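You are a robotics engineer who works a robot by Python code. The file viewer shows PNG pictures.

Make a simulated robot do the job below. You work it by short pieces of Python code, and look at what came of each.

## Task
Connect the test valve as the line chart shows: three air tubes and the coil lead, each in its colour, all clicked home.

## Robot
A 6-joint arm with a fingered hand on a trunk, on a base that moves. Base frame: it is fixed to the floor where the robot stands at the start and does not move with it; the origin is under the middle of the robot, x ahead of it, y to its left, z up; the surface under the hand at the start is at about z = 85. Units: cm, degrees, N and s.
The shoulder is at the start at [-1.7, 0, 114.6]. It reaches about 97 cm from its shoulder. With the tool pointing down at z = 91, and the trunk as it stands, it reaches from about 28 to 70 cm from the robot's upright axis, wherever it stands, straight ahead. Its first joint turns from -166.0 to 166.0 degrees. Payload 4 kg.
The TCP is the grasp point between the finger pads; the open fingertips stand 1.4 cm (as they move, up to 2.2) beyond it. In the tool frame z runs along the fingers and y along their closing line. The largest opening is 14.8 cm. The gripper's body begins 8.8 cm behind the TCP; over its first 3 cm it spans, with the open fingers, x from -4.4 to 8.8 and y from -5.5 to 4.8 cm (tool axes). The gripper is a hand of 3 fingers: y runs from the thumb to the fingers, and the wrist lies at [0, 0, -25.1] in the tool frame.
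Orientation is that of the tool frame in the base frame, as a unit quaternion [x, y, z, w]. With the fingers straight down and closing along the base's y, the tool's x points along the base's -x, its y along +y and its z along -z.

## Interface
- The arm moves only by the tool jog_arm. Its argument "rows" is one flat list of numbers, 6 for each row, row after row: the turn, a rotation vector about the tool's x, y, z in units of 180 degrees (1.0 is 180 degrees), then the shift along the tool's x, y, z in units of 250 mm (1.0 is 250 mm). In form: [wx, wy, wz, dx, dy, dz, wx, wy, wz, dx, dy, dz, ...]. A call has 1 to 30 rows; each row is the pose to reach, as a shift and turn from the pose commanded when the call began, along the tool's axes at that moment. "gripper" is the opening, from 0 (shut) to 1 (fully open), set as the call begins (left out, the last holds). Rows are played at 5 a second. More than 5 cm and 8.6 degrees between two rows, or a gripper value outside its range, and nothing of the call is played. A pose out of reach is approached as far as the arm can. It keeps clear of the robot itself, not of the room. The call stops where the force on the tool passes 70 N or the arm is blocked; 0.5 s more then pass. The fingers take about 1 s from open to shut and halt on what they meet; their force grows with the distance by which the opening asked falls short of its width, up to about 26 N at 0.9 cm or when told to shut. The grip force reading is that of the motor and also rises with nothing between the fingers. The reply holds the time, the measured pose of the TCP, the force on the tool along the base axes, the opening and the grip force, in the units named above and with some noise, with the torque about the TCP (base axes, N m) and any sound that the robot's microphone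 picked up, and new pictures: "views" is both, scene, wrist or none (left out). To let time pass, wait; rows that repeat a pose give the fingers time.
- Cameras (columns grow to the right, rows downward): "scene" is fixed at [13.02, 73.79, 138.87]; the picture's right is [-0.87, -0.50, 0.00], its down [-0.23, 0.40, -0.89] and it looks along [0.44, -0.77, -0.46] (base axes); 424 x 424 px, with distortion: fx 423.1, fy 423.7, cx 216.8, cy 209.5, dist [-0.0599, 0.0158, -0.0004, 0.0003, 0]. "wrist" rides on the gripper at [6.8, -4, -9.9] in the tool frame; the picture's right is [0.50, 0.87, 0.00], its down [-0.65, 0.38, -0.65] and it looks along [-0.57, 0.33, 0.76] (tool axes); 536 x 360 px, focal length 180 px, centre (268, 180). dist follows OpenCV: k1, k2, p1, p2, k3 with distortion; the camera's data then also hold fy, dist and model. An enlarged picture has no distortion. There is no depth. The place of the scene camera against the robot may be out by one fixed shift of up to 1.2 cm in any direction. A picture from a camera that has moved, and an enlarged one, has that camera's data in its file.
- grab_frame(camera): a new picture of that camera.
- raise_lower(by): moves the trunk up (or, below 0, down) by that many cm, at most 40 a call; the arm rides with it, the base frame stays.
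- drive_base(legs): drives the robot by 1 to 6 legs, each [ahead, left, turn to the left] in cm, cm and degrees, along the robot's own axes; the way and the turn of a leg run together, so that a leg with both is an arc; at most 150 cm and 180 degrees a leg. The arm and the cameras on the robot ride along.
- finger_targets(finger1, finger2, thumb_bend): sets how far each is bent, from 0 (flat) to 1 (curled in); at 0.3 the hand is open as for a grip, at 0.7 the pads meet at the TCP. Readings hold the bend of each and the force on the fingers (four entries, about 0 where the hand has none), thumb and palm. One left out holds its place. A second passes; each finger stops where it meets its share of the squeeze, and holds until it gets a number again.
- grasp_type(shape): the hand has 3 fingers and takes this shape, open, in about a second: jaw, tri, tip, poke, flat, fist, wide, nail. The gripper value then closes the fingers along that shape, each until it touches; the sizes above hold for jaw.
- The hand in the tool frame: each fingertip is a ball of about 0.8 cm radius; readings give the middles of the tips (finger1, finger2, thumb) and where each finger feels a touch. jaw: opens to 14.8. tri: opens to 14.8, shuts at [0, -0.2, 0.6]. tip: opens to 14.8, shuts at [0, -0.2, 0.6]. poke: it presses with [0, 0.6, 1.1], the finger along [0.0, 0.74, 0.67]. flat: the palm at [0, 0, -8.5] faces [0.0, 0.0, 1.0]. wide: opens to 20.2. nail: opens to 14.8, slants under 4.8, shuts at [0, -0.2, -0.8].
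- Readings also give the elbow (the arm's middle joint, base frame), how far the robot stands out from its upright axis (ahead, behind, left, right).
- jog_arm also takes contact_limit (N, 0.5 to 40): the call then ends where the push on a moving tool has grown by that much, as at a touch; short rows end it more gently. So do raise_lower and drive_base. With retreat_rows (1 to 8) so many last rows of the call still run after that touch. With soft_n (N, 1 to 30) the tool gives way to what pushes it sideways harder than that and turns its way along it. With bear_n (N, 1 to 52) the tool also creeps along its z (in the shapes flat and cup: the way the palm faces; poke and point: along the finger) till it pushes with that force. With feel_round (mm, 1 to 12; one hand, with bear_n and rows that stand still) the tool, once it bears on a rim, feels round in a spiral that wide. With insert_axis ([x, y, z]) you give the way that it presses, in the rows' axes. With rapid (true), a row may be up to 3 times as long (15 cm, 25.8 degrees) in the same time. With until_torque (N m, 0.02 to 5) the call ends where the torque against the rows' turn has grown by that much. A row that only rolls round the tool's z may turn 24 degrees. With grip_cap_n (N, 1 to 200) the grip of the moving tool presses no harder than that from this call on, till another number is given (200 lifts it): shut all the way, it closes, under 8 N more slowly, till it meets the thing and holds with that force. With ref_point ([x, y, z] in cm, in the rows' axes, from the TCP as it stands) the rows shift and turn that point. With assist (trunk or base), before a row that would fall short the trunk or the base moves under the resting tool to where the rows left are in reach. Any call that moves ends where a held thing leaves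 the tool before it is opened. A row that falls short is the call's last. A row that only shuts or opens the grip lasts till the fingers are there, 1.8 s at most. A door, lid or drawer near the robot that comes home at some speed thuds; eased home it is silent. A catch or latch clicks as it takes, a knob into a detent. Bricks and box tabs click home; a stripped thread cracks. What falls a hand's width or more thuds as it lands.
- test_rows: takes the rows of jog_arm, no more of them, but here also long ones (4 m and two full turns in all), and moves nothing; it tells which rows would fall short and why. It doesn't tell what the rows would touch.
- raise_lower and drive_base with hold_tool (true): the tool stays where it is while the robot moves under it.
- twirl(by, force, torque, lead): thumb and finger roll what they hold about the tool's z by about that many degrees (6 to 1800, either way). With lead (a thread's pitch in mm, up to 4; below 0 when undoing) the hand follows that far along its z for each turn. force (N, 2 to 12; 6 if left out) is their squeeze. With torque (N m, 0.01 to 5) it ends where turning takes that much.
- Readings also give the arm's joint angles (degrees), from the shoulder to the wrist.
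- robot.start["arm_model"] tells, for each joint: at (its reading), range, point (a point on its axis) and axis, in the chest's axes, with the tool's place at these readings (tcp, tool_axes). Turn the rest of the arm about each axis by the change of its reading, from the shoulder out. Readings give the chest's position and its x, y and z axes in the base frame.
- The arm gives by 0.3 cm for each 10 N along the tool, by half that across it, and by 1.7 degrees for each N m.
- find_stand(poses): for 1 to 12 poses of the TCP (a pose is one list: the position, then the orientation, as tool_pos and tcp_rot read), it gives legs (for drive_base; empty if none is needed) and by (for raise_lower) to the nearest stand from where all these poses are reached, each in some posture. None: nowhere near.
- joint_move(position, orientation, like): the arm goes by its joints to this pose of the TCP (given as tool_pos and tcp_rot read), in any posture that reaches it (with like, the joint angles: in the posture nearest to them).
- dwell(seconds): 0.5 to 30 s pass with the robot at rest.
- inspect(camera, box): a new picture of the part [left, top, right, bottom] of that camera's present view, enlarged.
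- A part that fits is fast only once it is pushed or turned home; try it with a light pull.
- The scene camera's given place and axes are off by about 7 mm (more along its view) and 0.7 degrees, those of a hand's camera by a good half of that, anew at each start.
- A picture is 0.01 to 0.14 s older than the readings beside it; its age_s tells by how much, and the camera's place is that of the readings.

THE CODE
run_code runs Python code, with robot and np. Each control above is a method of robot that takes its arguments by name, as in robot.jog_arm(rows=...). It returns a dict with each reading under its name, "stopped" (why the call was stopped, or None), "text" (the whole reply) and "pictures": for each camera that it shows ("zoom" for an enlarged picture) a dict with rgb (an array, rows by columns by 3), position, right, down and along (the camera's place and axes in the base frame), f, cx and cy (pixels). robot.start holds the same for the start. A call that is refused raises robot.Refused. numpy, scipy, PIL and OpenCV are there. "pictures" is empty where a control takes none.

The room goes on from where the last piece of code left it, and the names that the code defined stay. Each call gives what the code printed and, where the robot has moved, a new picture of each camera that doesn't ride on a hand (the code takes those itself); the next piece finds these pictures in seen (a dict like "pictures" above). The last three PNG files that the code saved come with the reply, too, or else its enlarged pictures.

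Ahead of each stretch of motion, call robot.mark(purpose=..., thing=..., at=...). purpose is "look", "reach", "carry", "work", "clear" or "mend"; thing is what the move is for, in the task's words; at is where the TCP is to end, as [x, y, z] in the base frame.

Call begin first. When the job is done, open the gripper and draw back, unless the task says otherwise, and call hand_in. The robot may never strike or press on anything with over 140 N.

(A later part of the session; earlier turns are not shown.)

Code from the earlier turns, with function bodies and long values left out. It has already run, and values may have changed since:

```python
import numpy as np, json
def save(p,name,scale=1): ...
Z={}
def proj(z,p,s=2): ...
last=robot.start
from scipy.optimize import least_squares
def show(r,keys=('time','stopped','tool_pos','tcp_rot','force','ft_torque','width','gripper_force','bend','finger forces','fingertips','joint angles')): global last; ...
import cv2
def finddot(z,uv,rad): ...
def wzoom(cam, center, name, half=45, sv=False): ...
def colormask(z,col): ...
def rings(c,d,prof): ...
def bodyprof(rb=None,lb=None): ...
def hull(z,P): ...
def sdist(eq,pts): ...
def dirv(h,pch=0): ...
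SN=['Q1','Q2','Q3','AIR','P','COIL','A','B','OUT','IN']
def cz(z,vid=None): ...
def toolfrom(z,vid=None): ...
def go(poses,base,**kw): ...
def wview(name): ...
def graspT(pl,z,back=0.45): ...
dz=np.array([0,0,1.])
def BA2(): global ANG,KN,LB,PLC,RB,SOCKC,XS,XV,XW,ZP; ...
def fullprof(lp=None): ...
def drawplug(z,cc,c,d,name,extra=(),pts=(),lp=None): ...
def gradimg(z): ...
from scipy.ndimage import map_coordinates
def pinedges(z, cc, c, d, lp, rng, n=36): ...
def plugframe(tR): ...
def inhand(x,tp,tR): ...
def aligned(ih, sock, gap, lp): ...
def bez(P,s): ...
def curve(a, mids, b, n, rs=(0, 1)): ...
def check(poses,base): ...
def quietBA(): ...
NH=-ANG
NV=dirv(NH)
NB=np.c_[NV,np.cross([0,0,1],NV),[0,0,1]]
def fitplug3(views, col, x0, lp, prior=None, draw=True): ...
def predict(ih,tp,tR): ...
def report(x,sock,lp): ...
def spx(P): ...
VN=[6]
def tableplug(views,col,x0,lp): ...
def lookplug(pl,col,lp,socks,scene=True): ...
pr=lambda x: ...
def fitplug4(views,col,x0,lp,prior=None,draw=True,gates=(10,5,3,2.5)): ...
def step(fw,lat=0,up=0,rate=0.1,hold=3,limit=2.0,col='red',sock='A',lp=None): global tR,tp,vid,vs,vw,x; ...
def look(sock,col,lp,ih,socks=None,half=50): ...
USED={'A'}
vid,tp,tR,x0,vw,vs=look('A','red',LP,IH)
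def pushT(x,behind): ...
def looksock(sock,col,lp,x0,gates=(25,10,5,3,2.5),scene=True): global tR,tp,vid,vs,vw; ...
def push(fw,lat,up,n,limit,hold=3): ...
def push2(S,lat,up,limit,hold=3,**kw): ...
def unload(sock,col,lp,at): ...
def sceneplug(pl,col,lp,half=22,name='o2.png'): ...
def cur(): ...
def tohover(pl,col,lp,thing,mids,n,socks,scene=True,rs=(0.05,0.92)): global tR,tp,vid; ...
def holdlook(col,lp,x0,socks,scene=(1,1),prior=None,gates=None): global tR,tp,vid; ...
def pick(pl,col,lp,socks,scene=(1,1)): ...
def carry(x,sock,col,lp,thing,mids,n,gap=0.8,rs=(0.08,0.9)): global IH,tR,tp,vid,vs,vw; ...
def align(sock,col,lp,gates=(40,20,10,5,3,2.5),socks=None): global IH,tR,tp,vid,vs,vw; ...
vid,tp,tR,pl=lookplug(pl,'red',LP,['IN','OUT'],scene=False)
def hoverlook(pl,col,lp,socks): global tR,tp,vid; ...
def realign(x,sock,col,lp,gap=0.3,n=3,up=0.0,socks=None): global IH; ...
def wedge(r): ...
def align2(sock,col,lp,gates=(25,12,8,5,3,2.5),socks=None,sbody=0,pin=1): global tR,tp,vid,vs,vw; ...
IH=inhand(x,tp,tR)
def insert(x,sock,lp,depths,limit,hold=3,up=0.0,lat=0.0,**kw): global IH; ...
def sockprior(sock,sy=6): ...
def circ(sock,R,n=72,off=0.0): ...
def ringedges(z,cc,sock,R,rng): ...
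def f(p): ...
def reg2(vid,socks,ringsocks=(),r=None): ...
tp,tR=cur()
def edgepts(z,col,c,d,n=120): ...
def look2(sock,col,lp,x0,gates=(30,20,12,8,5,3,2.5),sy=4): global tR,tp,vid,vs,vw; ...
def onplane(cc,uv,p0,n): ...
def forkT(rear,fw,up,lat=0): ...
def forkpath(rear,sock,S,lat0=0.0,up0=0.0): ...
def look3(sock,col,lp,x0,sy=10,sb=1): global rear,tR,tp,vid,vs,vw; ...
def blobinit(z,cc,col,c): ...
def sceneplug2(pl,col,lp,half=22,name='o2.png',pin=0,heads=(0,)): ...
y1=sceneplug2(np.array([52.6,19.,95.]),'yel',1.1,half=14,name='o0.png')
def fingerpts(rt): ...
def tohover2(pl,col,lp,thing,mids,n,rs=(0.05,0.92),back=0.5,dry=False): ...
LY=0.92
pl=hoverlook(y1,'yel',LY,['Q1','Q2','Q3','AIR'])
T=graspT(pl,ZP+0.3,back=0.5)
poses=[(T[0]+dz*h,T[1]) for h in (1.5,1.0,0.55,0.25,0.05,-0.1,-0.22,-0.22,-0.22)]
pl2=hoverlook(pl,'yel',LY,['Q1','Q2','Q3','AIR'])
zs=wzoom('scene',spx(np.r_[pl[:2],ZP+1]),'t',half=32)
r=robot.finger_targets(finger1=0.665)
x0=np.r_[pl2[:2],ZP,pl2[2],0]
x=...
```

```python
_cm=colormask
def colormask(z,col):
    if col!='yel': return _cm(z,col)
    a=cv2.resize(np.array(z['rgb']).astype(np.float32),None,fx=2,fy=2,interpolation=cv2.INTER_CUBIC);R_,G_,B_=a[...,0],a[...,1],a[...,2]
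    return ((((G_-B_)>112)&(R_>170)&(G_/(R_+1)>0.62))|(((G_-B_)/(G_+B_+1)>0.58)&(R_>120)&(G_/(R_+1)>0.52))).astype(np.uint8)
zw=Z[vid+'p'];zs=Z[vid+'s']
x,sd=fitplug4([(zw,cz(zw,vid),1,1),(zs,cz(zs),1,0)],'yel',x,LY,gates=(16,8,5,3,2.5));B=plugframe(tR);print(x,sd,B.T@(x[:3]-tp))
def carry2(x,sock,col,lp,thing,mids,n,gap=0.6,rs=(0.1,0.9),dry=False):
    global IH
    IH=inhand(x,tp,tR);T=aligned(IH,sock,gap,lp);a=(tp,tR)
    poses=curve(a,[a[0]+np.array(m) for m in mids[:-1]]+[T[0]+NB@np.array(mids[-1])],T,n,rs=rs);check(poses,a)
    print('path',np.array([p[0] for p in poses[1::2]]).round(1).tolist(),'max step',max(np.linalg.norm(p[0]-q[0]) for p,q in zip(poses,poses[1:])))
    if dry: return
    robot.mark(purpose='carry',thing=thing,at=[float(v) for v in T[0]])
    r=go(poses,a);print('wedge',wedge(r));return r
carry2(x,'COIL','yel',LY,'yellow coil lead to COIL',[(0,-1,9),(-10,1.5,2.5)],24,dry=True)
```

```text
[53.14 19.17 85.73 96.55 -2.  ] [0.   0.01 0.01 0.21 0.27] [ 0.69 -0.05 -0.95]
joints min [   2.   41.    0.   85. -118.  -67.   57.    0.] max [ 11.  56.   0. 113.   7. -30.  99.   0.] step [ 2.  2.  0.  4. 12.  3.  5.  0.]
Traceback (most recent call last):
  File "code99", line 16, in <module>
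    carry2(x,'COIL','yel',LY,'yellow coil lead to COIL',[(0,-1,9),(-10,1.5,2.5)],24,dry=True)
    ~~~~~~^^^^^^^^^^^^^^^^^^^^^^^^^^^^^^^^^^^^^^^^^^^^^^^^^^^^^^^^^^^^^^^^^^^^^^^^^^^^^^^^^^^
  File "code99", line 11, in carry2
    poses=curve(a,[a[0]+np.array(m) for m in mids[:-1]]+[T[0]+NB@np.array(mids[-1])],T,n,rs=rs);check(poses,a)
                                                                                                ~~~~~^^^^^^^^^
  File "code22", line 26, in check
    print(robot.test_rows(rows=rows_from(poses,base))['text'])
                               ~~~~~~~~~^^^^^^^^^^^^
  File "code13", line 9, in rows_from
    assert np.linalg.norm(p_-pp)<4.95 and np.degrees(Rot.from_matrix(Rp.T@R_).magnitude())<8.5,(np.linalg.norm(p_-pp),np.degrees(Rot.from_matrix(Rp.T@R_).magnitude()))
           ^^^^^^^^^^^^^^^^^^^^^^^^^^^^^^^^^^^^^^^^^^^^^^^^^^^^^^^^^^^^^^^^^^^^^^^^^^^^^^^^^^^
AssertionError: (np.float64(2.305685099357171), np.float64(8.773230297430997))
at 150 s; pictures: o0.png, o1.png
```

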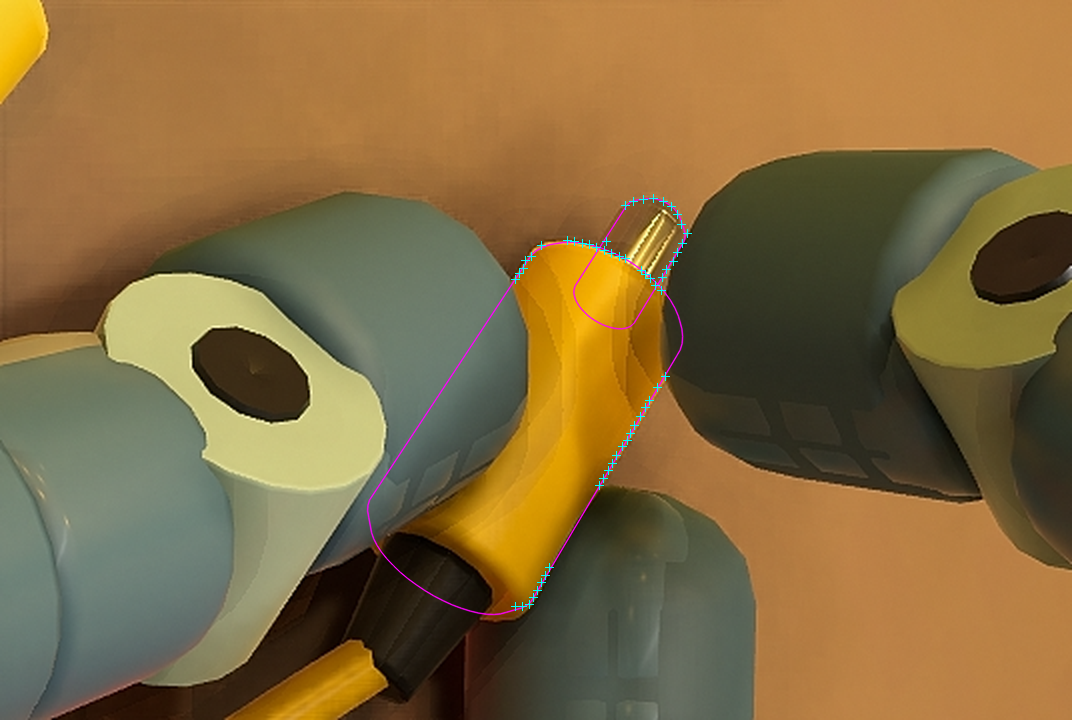

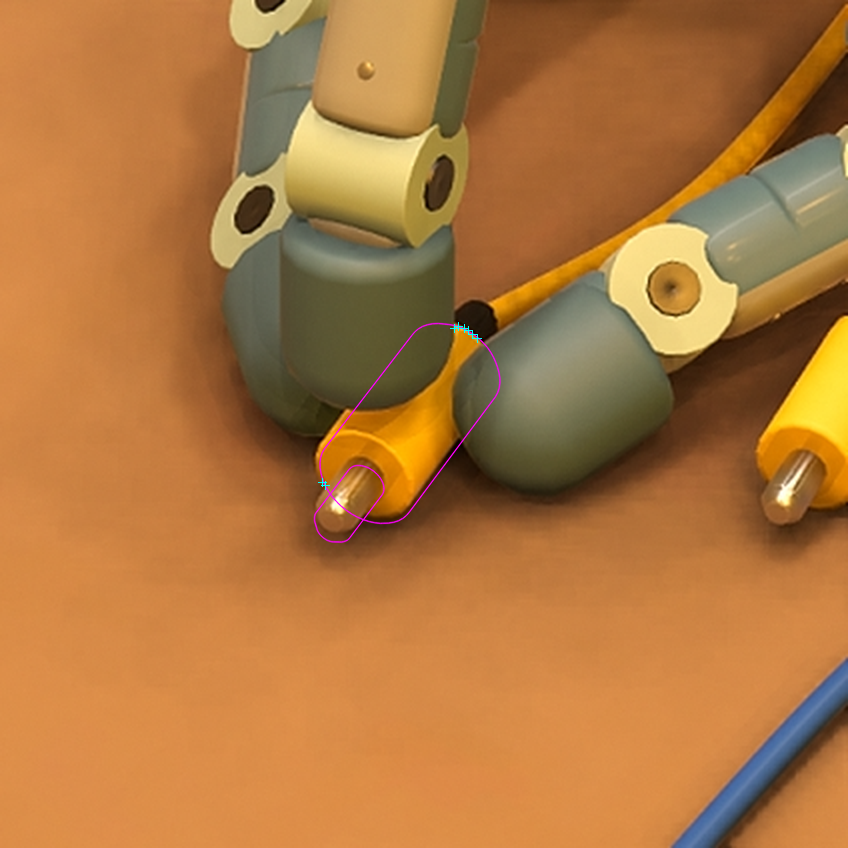

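```python
def isplug(v,col):
    R_,G_,B_=v[...,0],v[...,1],v[...,2]
    if col=='red': return ((R_-G_)/(R_+G_+1)>0.42)&(R_>60)
    if col=='yel': return (((G_-B_)/(G_+B_+1)>0.47)|(G_-B_>112))&(R_>90)&(G_/(R_+1)>0.47)&(R_>G_)
    if col=='grn': return ((G_-R_)>4)&((G_-B_)/(G_+B_+1)>0.25)
    if col=='blu': return ((B_-R_)>0)&((B_-G_)>-3)
def bodyedges(z,cc,c,d,col,rng,n=90):
    hp,eq=hull(cc,rings(c,d,bodyprof()));G=gradimg(z);H,W=G.shape[:2]
    P=np.vstack([hp,hp[:1]]);L=np.r_[0,np.cumsum(np.linalg.norm(np.diff(P,axis=0),axis=1))]
    out=[];ts=np.arange(-rng-4,rng+4.1,0.5)
    def samp(p): return np.stack([map_coordinates(G[...,i],[p[:,1],p[:,0]],order=1,mode='nearest') for i in range(3)],1)
    for s in np.linspace(0,L[-1],n,endpoint=False):
        q=np.array([np.interp(s,L,P[:,0]),np.interp(s,L,P[:,1])])
        if not(8<q[0]<W-8 and 8<q[1]<H-8): continue
        nn=eq[np.argmax(eq[:,:2]@q+eq[:,2]),:2];pts=q+np.outer(ts,nn);v=samp(pts);ins=isplug(v,col)
        gv=np.gradient(v,axis=0);g=np.linalg.norm(gv,axis=1);ok=np.zeros(len(ts),bool);ok[8:-8]=ins[:-16]
        out_=np.zeros(len(ts));out_[8:-8]=np.where(ins[16:],0.35,1.0)
        sc=g*ok*out_*np.exp(-0.5*(ts/(rng*1.2))**2);j=np.argmax(sc)
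        if not(8<j<len(ts)-9) or g[j]<1.2 or g[j]<g[j-1] or g[j]<g[j+1]: continue
        tt=np.array([-nn[1],nn[0]]);gt=(samp(np.array([pts[j]+tt]))-samp(np.array([pts[j]-tt])))[0]/4
        if abs(gt@gv[j])/(gv[j]@gv[j])>0.3: continue
        out.append(pts[j])
    return np.array(out).reshape(-1,2)
def fitplug5(views,col,x0,lp,prior=None,draw=True,gates=(14,8,5,3)):
    x=np.array(x0,float)
    for g in gates:
        d=dirv(x[3],x[4]);Q=[];PE=[]
        for z,cc,ub,up in views:
            gg=g if z['cam']=='wrist' else max(2.5,g*0.6)
            Q.append(bodyedges(z,cc,x[:3],d,col,gg) if ub else np.zeros((0,2)));PE.append(pinedges(z,cc,x[:3],d,lp,max(3,min(gg,7))) if up else np.zeros((0,2)))
        cs=max(1.0,g/4)
        def f(x):
            res=[];d=dirv(x[3],x[4])
            for (z,cc,ub,up),q,pe in zip(views,Q,PE):
                if len(q): _,eq=hull(cc,rings(x[:3],d,bodyprof()));e=sdist(eq,q);res.append(np.sign(e)*np.sqrt(2*np.log1p((e/cs)**2))*0.6)
                if len(pe): _,eq=hull(cc,rings(x[:3],d,fullprof(lp)));e=sdist(eq,pe);res.append(np.sign(e)*np.sqrt(2*np.log1p((e/cs)**2))*0.5)
            if prior: res.append(prior(x))
            return np.concatenate(res)
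        s=least_squares(f,x,x_scale=[0.1,0.1,0.1,2,2]);x=s.x
    sd=np.sqrt(np.diag(np.linalg.pinv(s.jac.T@s.jac)))
    if draw:
        for j,((z,cc,ub,up),q,pe) in enumerate(zip(views,Q,PE)): drawplug(z,cc,x[:3],dirv(x[3],x[4]),'o%d.png'%j,pts=np.vstack([q,pe]),lp=lp)
    return x,sd
x,sd=fitplug5([(zw,cz(zw,vid),1,1),(zs,cz(zs),1,1)],'yel',x,LY,gates=(20,14,8,5,3));B=plugframe(tR);print(x,sd,B.T@(x[:3]-tp))
```

```text
[53.12 19.12 85.76 96.96 -1.36] [0.01 0.01 0.01 0.27 0.31] [ 0.65 -0.02 -0.92]
at 150 s; pictures: o0.png, o1.png
```

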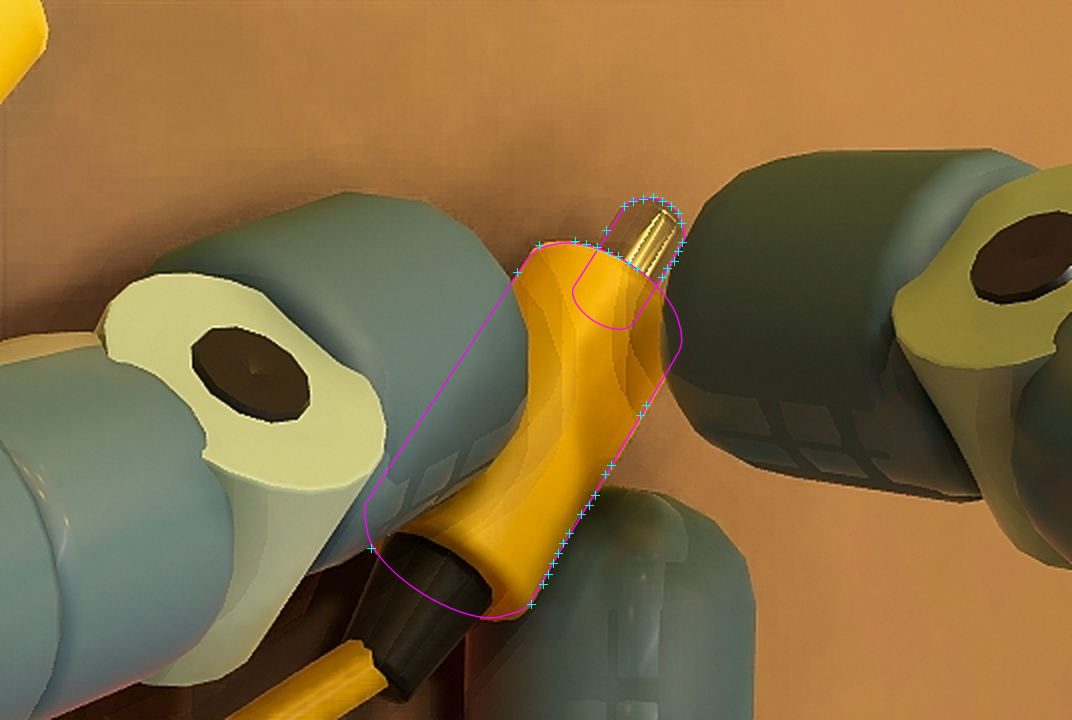

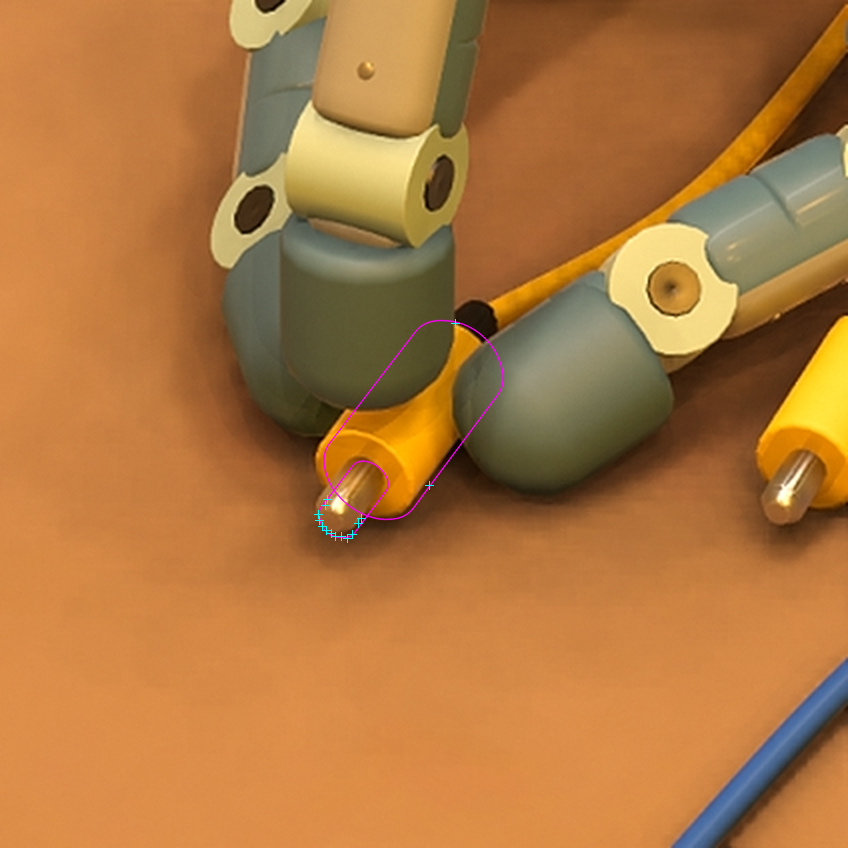

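```python
def align3(sock,col,lp,gates=(30,20,12,8,5,3),pin=1,sbody=1,spin=1):
    global vid,tp,tR,vw,vs
    VN[0]+=1;vid='w%d'%VN[0];w=wview(vid);i=SN.index(sock)
    reg2(vid,[s for s in SN[max(0,i-2):i+3] if s not in USED],[sock] if sock in USED else []);tp,tR=toolfrom(w,vid);x0=predict(IH,tp,tR)
    z=wzoom('wrist',proj(cz(w,vid),x0[:3]+dirv(x0[3],x0[4])*0.9,1),vid+'p',half=50);zs=wzoom('scene',spx(SOCKC[sock]-NV*2),vid+'s',half=20)
    print('predicted:',end=' ');report(x0,sock,lp)
    vw=(z,cz(z,vid),1,pin);vs=(zs,cz(zs),sbody,pin*spin)
    def pr(x):
        r_=np.r_[(x[:3]-x0[:3])/0.15,(x[3:]-x0[3:])/4]
        return r_ if pin else np.r_[r_*0.5,sockprior(sock,10)(x)]
    x,sd=fitplug5([vw,vs],col,x0,lp,gates=gates,prior=pr);report(x,sock,lp);print(sd)
    B=plugframe(tR);print('in hand',B.T@(x[:3]-tp),'was',B.T@tR@IH[0])
    if pin:
        for z,cc,_,_ in (vw,vs):
            sc=cc['f']/((SOCKC[sock]-cc['position'])@cc['along']);pr_=proj(cc,SOCKC[sock],1);d=finddot(z,pr_,0.6*sc)
            print(z['cam'],'socket dot off by cm',None if d is None else ((d[0]-pr_)/sc).round(3))
    return x
r=carry2(x,'COIL','yel',LY,'yellow coil lead to COIL',[(0,-1,9),(-10,1.5,2.5)],28,rs=(0.06,0.92))
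x=align3('COIL','yel',LY)
```

```text
joints min [   2.   40.    0.   85. -117.  -66.   56.    0.] max [ 10.  56.   0. 113.   8. -29.  98.   0.] step [ 1.  2.  0.  3. 10.  2.  4.  0.]
every row is in reach
fingertips at the last pose, as now bent (base frame): [[72.3, -5.6, 91.2], [71.0, -6.8, 89.6], [71.1, -4.4, 89.4]]
path [[53.2, 18.3, 87.4], [53.3, 18.0, 88.5], [53.6, 17.0, 89.8], [54.3, 15.1, 91.1], [55.5, 12.4, 92.1], [57.2, 9.1, 92.6], [59.2, 5.6, 92.7], [61.4, 2.3, 92.5], [63.7, -0.6, 92.0], [65.9, -2.8, 91.5], [67.7, -4.2, 91.0], [69.2, -5.0, 90.6], [70.2, -5.4, 90.4], [70.9, -5.6, 90.2]] max step 2.0385832139994853
{'time': 156.2, 'stopped': None, 'tool_pos': [70.87, -5.44, 90.26], 'tcp_rot': [0.864, 0.173, 0.447, 0.153], 'force': [0.7, -0.1, -0.2], 'ft_torque': [0.02, 0.01, -0.02], 'width': 0.93, 'gripper_force': 5.0, 'bend': [0.66, 0.68, 0.66], 'finger forces': [0.0, 5.3, 0.0, 0.1, 5.1, 0.0], 'fingertips': [[1.38, 0.64, 0.58], [-0.9, 0.78, 0.47], [0.03, -1.31, 0.48]], 'joint angles': [3.0, 48.8, 0.0, 97.7, 7.3, -29.3, 56.2]}
extra {'touch': [None, [-0.84, 0.2, 0.58], [-0.45, -0.79, 0.58]], "joints allow a turn about the tool's z of": [110.0, -230.0]}
wedge (20.3, 2.29)
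view w65 ['P', 'B'] [ 0.05 -0.08 -0.    0.02  0.01 -0.06] prior [-0.04 -0.06  0.   -0.    0.06 -0.13] cost 1.2
predicted: tip rel [-0.55  0.16  0.09] front rel [-1.47  0.16  0.09] yaw 0.2 pitch 0.1
tip rel [-0.52  0.19  0.15] front rel [-1.43  0.16  0.09] yaw 1.5 pitch 3.7
[0.01 0.01 0.01 0.27 0.29]
in hand [ 0.68 -0.05 -1.  ] was [ 0.65 -0.02 -0.92]
wrist socket dot off by cm None
scene socket dot off by cm [0.01 0.01]
at 156 s; pictures: scene, o0.png, o1.png
```

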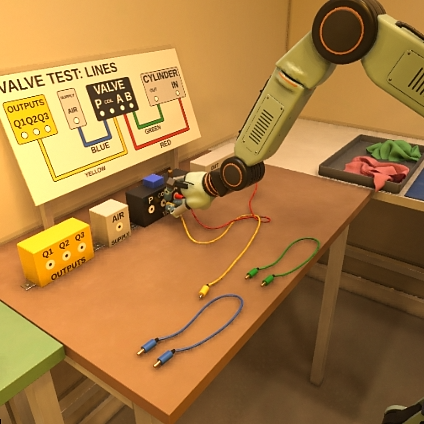

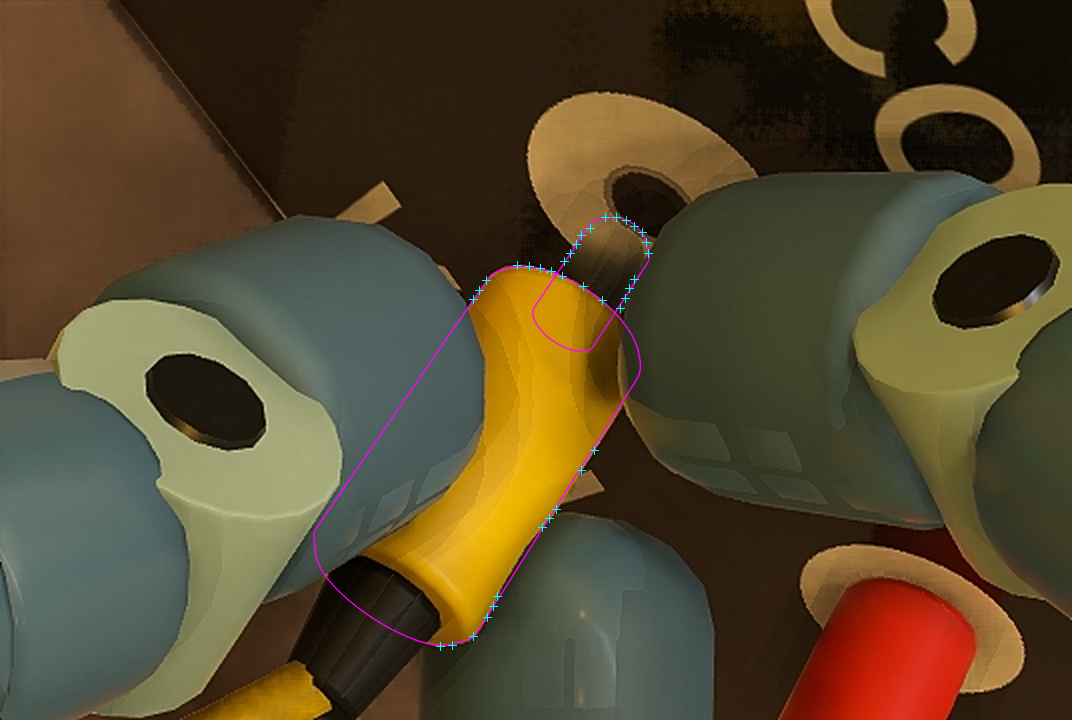

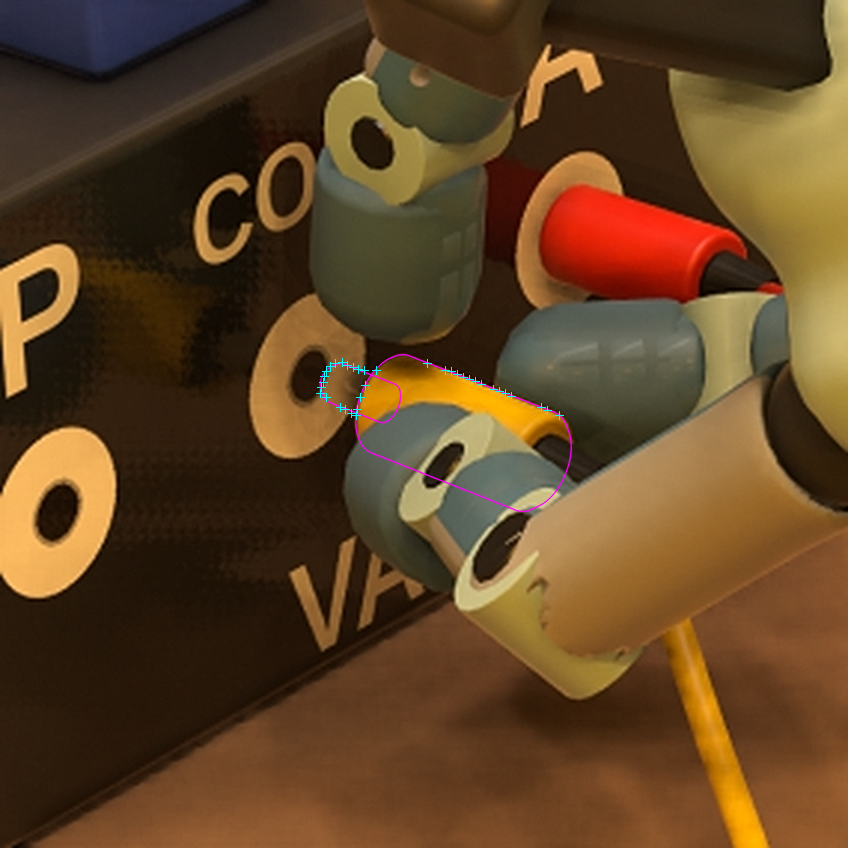

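```python
USED.add('COIL')
robot.mark(purpose='work',thing='yellow coil lead into COIL',at=[float(v) for v in tp+NV*1.45])
r=insert(x,'COIL',LY,[-0.42,-0.3,-0.18,-0.06,0.05,0.15,0.25,0.35,0.45],limit=4,hold=2,grip_cap_n=13)
x=align3('COIL','yel',LY,pin=0)
```

```text
{'time': 158.6, 'stopped': None, 'tool_pos': [71.84, -5.69, 90.3], 'tcp_rot': [0.88, 0.166, 0.419, 0.147], 'force': [-3.5, 0.3, -1.0], 'ft_torque': [-0.01, 0.03, 0.0], 'width': 0.93, 'gripper_force': 5.2, 'bend': [0.66, 0.68, 0.66], 'finger forces': [0.0, 5.8, 0.0, 0.0, 5.8, 0.0], 'fingertips': [[1.38, 0.64, 0.58], [-0.99, 0.77, 0.39], [0.03, -1.31, 0.48]], 'joint angles': [2.8, 48.7, 0.0, 94.0, 12.4, -21.8, 52.3]}
extra {'mean force': [-3.37, 0.45, 0.14], 'touch': [None, [-0.83, 0.28, 0.42], [-0.45, -0.91, 0.56]], "joints allow a turn about the tool's z of": [120.0, -220.0]}
force (socket axes) [-3.4   0.1   0.14] heard None wedge (16.1, 2.32)
view w66 ['P'] [ 0.06 -0.03 -0.09  0.   -0.01  0.02] prior [ 0.11 -0.05 -0.14  0.   -0.02  0.04] cost 0.7
with rings [('COIL', 32)] [ 0.06 -0.03 -0.09  0.01  0.01  0.02] cost 2.2
predicted: tip rel [0.28 0.01 0.07] front rel [-0.64  0.01  0.07] yaw 0.2 pitch 0.0
tip rel [0.23 0.01 0.01] front rel [-0.69  0.01  0.02] yaw -0.1 pitch -0.6
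[0.01 0.01 0.01 0.55 0.56]
in hand [ 0.63 -0.04 -1.04] was [ 0.68 -0.05 -1.  ]
at 159 s; pictures: scene, o0.png, o1.png
```

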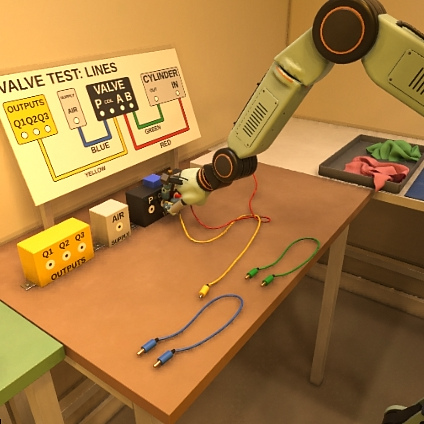

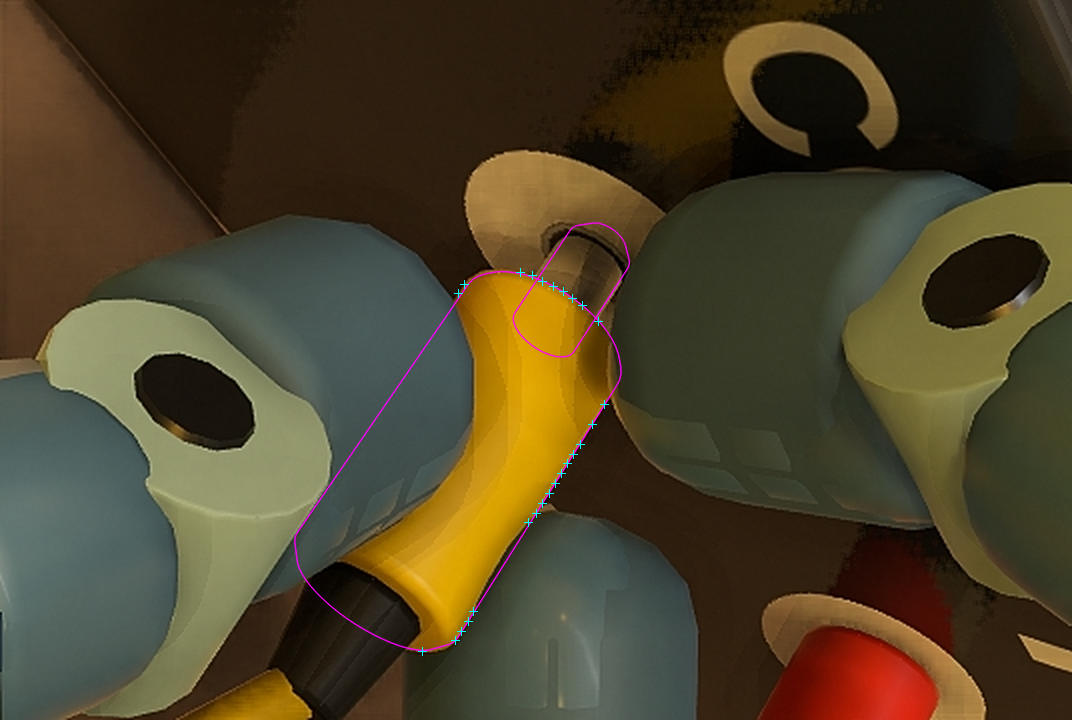

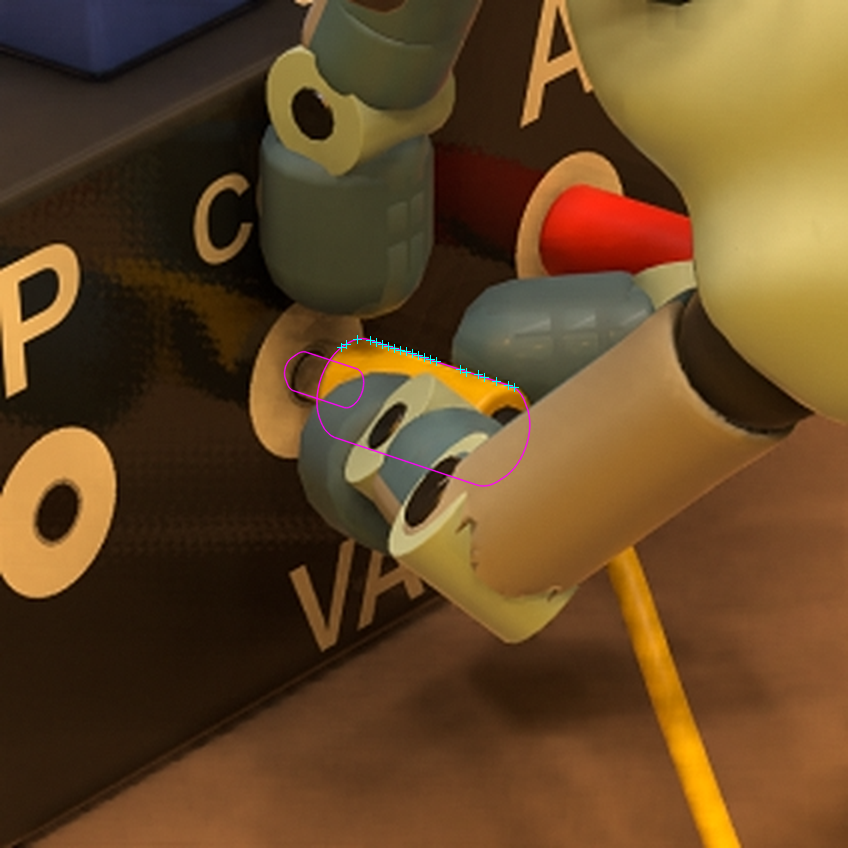

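```python
r=robot.finger_targets(finger1=0.692,finger2=0.75,thumb_bend=0.75);show(r);print(wedge(r),NB.T@np.array(r['mean force']))
x=align3('COIL','yel',LY,pin=0)
```

```text
{'time': 159.8, 'stopped': None, 'tool_pos': [71.85, -5.71, 90.32], 'tcp_rot': [0.882, 0.163, 0.417, 0.149], 'force': [-4.3, 1.8, -0.2], 'ft_torque': [0.0, 0.0, 0.05], 'width': 0.39, 'gripper_force': 6.3, 'bend': [0.69, 0.68, 0.68], 'finger forces': [0.0, 5.5, 0.0, 0.0, 7.3, 0.0], 'fingertips': [[0.91, 0.54, 0.57], [-0.87, 0.8, 0.41], [-0.04, -1.19, 0.59]], 'joint angles': [2.7, 48.7, 0.0, 93.9, 13.4, -21.6, 51.6]}
extra {'mean force': [-4.2, 1.36, 0.19], 'touch': [None, [-0.78, 0.27, 0.46], [-0.31, -0.81, 0.76]]}
(17.6, 2.16) [-4.32  0.93  0.19]
view w67 ['P'] [ 0.03  0.02 -0.22  0.    0.01 -0.05] prior [ 0.09 -0.02 -0.3  -0.01  0.01 -0.13] cost 2.4
with rings [('COIL', 31)] [ 0.05  0.01 -0.24  0.01  0.02 -0.05] cost 3.9
predicted: tip rel [ 0.29 -0.02  0.08] front rel [-0.63 -0.01  0.08] yaw -0.1 pitch -0.2
tip rel [0.26 0.04 0.02] front rel [-0.66  0.02  0.03] yaw 1.1 pitch -0.6
[0.01 0.02 0.01 0.55 0.62]
in hand [ 0.66 -0.04 -1.05] was [ 0.68 -0.05 -1.  ]
at 160 s; pictures: scene, o0.png, o1.png
```

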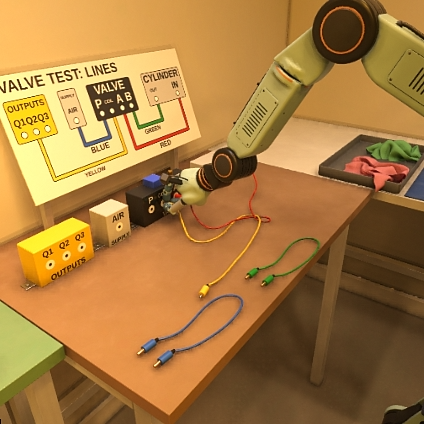

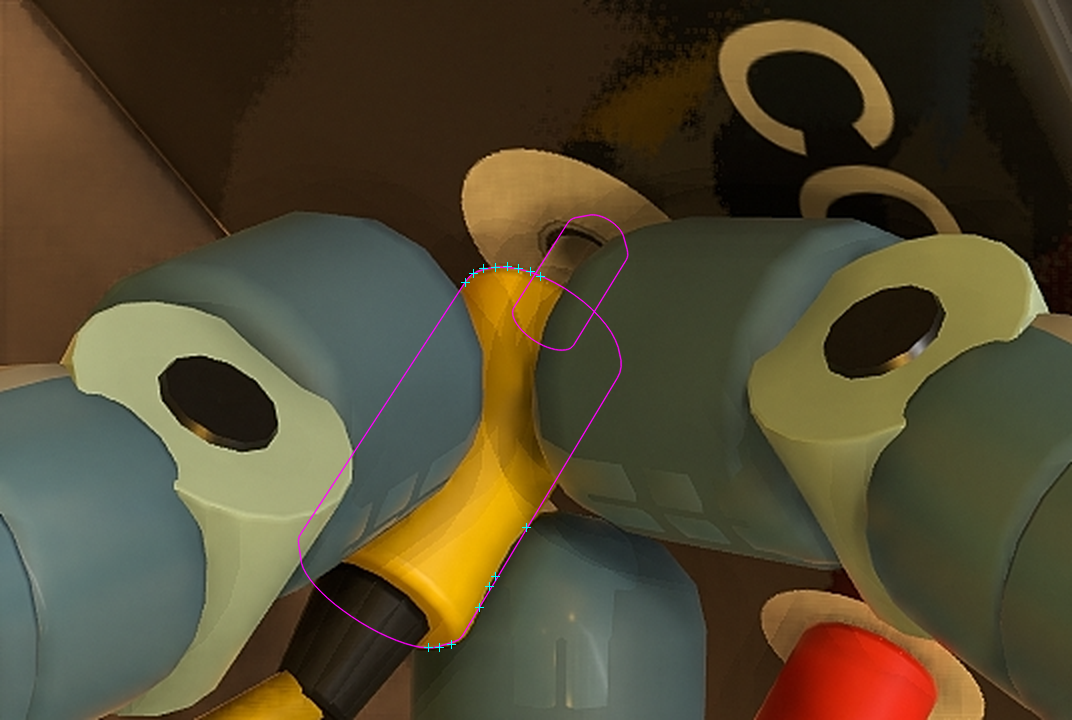

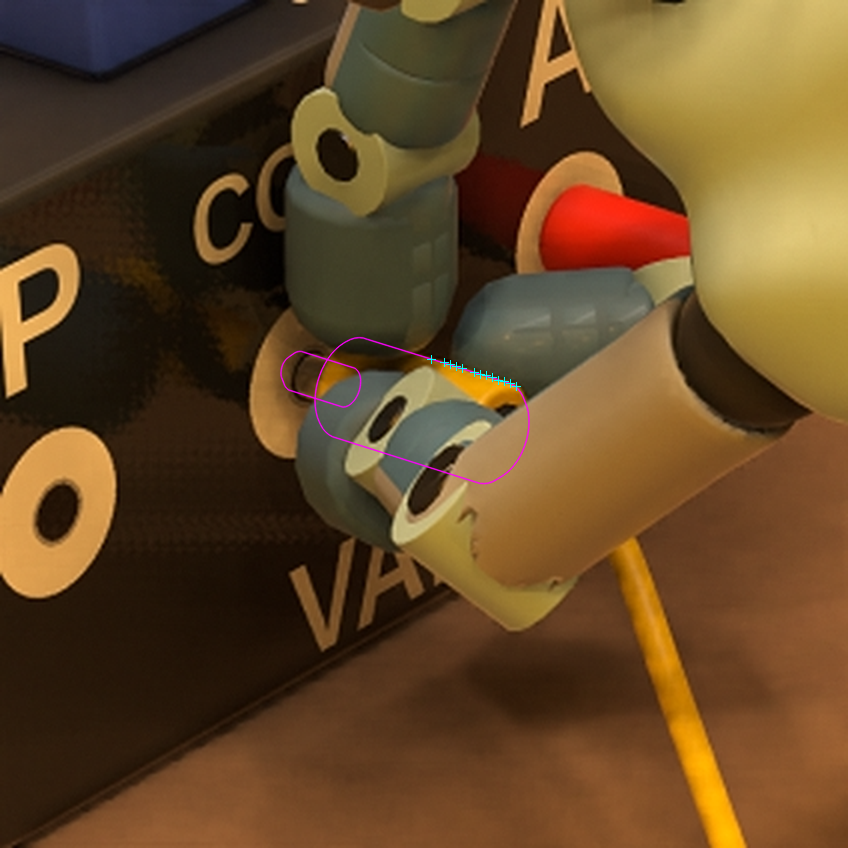

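```python
IH=inhand(x,tp,tR)
r=push2([0.08,0.16,0.24,0.32,0.4],0.03,-0.02,limit=6,hold=2);print(wedge(r))
x=align3('COIL','yel',LY,pin=0)
```

```text
{'time': 161.3, 'stopped': None, 'tool_pos': [72.05, -5.56, 90.26], 'tcp_rot': [0.882, 0.163, 0.416, 0.148], 'force': [-7.6, 1.7, -0.5], 'ft_torque': [0.03, 0.02, -0.01], 'width': 0.39, 'gripper_force': 6.7, 'bend': [0.69, 0.68, 0.68], 'finger forces': [0.1, 6.4, 0.1, 0.0, 7.0, 0.0], 'fingertips': [[0.91, 0.54, 0.57], [-0.87, 0.8, 0.41], [-0.04, -1.19, 0.59]], 'joint angles': [2.6, 48.9, 0.0, 93.2, 14.2, -21.1, 50.9]}
extra {'mean force': [-7.0, 1.26, 0.33], 'touch': [None, [-0.88, 0.24, 0.66], [-0.36, -0.75, 0.61]], "joints allow a turn about the tool's z of": [120.0, -220.0]}
force (socket axes) [-7.09  0.54  0.33]
[]
(21.3, 2.16)
view w68 ['P'] [ 0.11  0.09 -0.08  0.01 -0.01 -0.02] prior [ 0.13  0.15 -0.16  0.04 -0.   -0.05] cost 1.4
with rings [('COIL', 28)] [ 0.1   0.09 -0.08  0.04 -0.   -0.05] cost 3.0
predicted: tip rel [ 0.47  0.12 -0.02] front rel [-0.45  0.1  -0.01] yaw 1.1 pitch -0.7
tip rel [0.37 0.03 0.01] front rel [-0.55  0.05  0.01] yaw -0.8 pitch 0.3
[0.01 0.01 0.01 0.58 0.76]
in hand [ 0.57 -0.07 -1.05] was [ 0.66 -0.04 -1.05]
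at 161 s; pictures: scene, o0.png, o1.png
```

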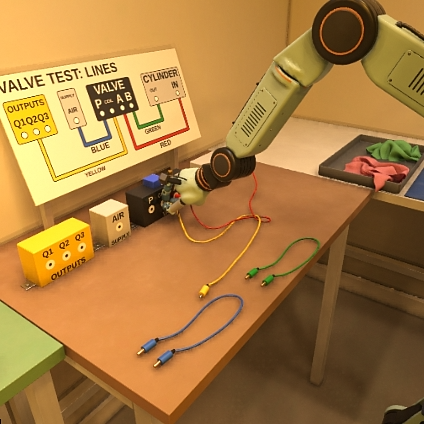

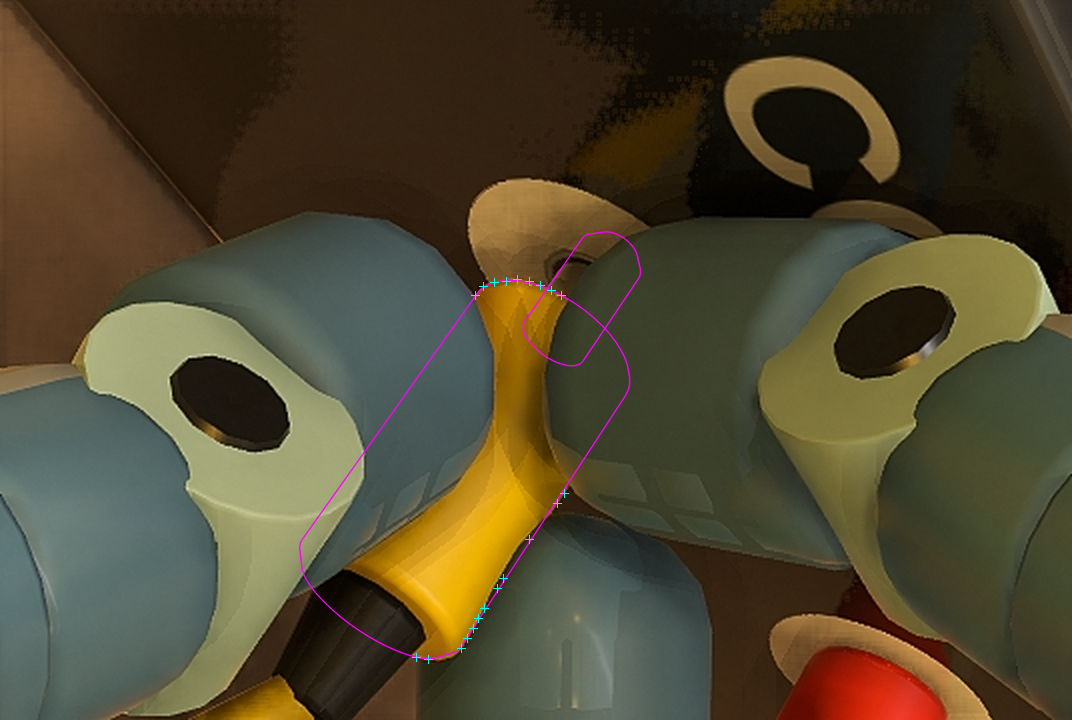

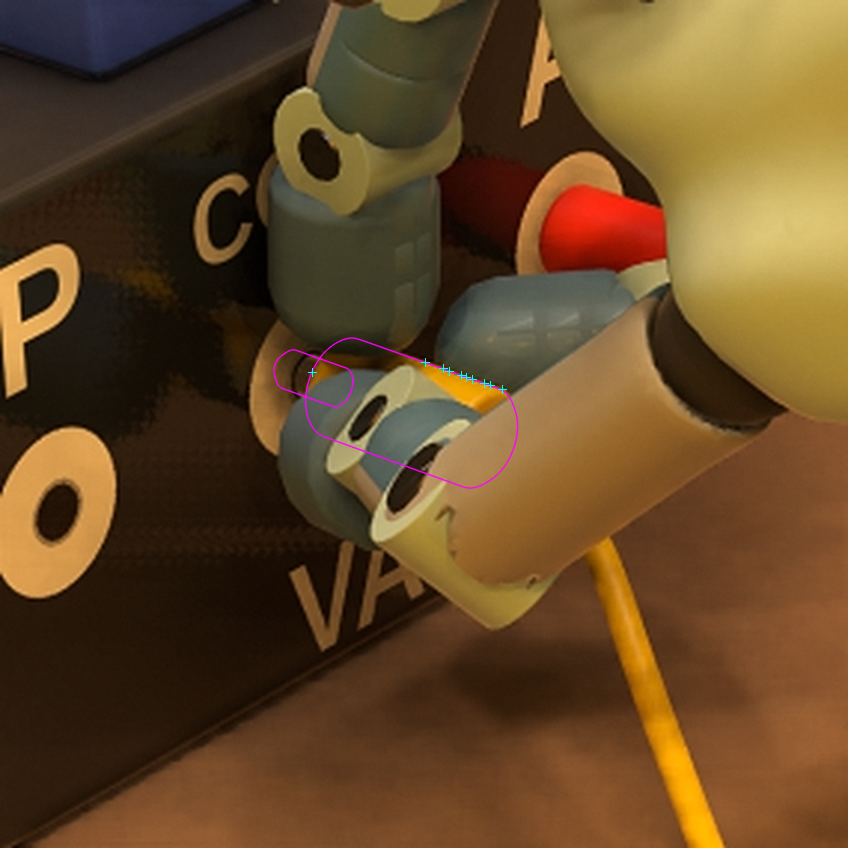

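```python
IH=inhand(x,tp,tR)
r=go([(tp,tR)],(tp,tR),grip_cap_n=200)
r=robot.finger_targets(finger2=0.82,thumb_bend=0.82);show(r);print(wedge(r),NB.T@np.array(r['mean force']))
x=align3('COIL','yel',LY,pin=0)
```

```text
{'time': 161.6, 'stopped': None, 'tool_pos': [72.05, -5.56, 90.26], 'tcp_rot': [0.882, 0.163, 0.416, 0.148], 'force': [-6.9, 1.7, 0.7], 'ft_torque': [-0.01, 0.09, 0.0], 'width': 0.39, 'gripper_force': 7.2, 'bend': [0.69, 0.68, 0.68], 'finger forces': [0.0, 6.3, 0.0, 0.0, 7.2, 0.1], 'fingertips': [[0.91, 0.54, 0.57], [-0.87, 0.8, 0.41], [-0.04, -1.19, 0.59]], 'joint angles': [2.6, 48.9, 0.0, 93.2, 14.2, -21.1, 50.9]}
extra {'mean force': [-6.77, 1.67, 0.57], 'touch': [None, [-0.96, 0.33, 0.51], [-0.33, -0.82, 0.77]], "joints allow a turn about the tool's z of": [120.0, -220.0]}
{'time': 162.5, 'stopped': None, 'tool_pos': [72.08, -5.54, 90.21], 'tcp_rot': [0.882, 0.163, 0.416, 0.148], 'force': [-7.8, 3.3, 0.8], 'ft_torque': [0.02, 0.06, -0.02], 'width': 0.04, 'gripper_force': 14.0, 'bend': [0.69, 0.69, 0.69], 'finger forces': [0.1, 12.5, 0.0, 0.0, 16.2, 0.1], 'fingertips': [[0.91, 0.54, 0.57], [-0.72, 1.18, 0.42], [-0.07, -0.77, 0.45]], 'joint angles': [2.6, 49.0, 0.0, 93.1, 14.1, -21.1, 51.0]}
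extra {'mean force': [-6.72, 2.29, 0.2], 'touch': [None, [-0.66, 0.72, 0.51], [-0.35, -0.45, 0.45]]}
(16.8, 2.06) [-6.92  1.59  0.2 ]
view w69 ['P'] [ 0.11  0.09 -0.08  0.01 -0.02 -0.03] prior [ 0.14  0.15 -0.16  0.02 -0.03 -0.07] cost 1.4
with rings [('COIL', 30)] [ 0.11  0.09 -0.07  0.03 -0.01 -0.05] cost 2.8
predicted: tip rel [ 0.4   0.06 -0.04] front rel [-0.52  0.07 -0.04] yaw -0.8 pitch 0.2
tip rel [ 0.39 -0.01  0.01] front rel [-0.53  0.01 -0.  ] yaw -1.3 pitch 0.7
[0.07 0.11 0.12 3.33 4.01]
in hand [ 0.56 -0.12 -1.03] was [ 0.57 -0.07 -1.05]
at 163 s; pictures: scene, o0.png, o1.png
```

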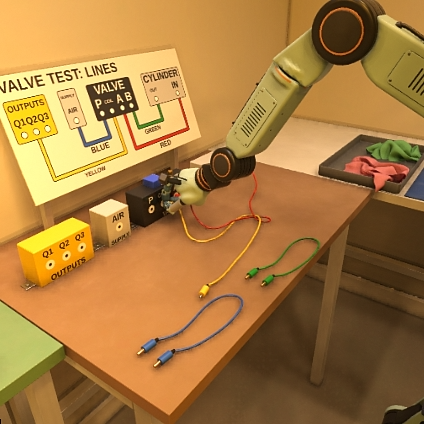

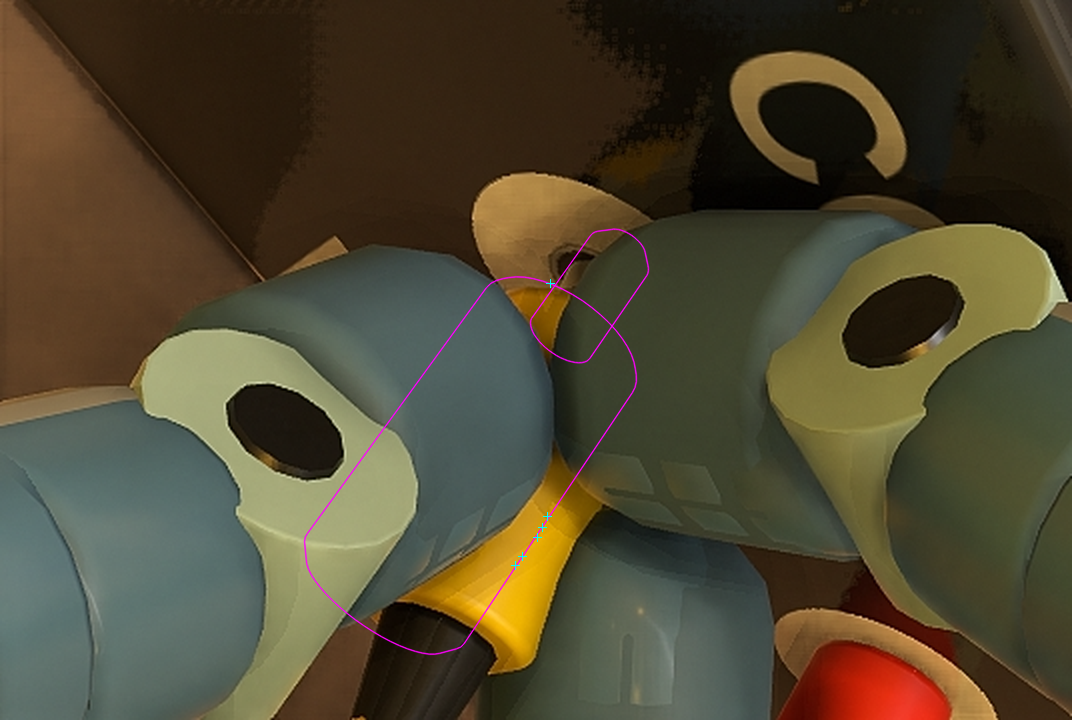

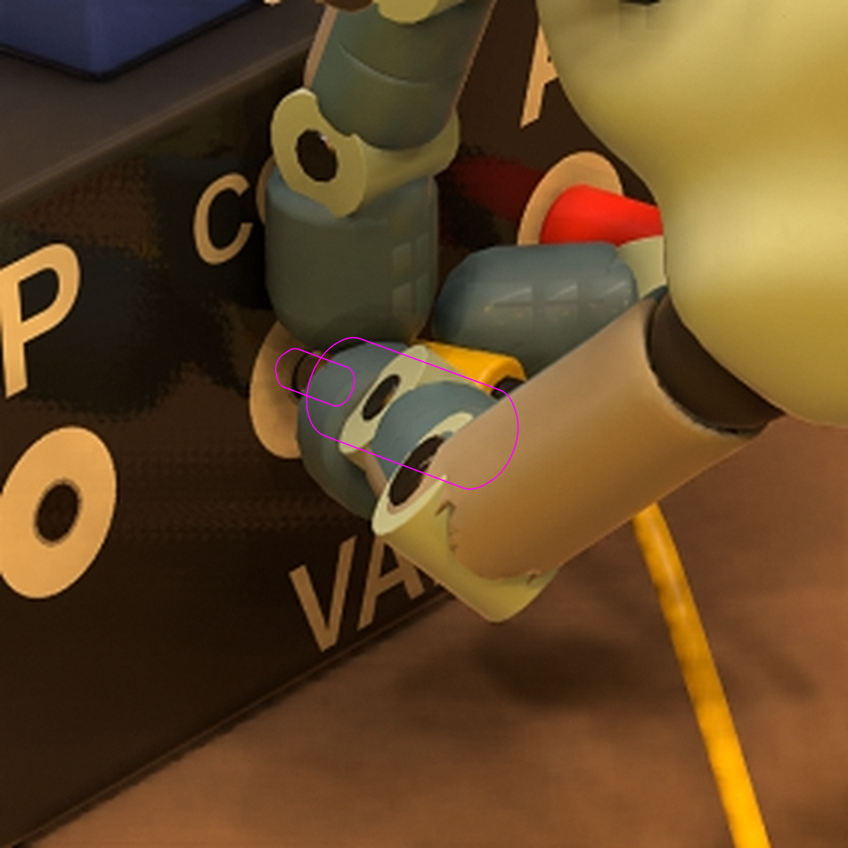

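```python
x0=np.r_[SOCKC['COIL']+NB@np.array([-1.73,-0.25,0.1]),NH+8,-3]
x,sd=fitplug5([vw,vs],'yel',x0,LY,prior=sockprior('COIL',15),gates=(30,20,12,8,5,3));report(x,'COIL',LY);print(sd)
B=plugframe(tR);print('in hand',B.T@(x[:3]-tp),'tips',[NB.T@(tp+tR@np.array(t)-x[:3]) for t in last['fingertips']])
```

```text
tip rel [ 0.38  0.02 -0.03] front rel [-0.53 -0.04  0.06] yaw 4.0 pitch -5.8
[0.01 0.02 0.01 0.64 0.7 ]
in hand [ 0.57 -0.28 -0.82] tips [array([0.58, 0.23, 1.34]), array([-0.28, -1.09,  0.57]), array([-0.39,  0.93,  0.22])]
at 163 s; pictures: o0.png, o1.png
```

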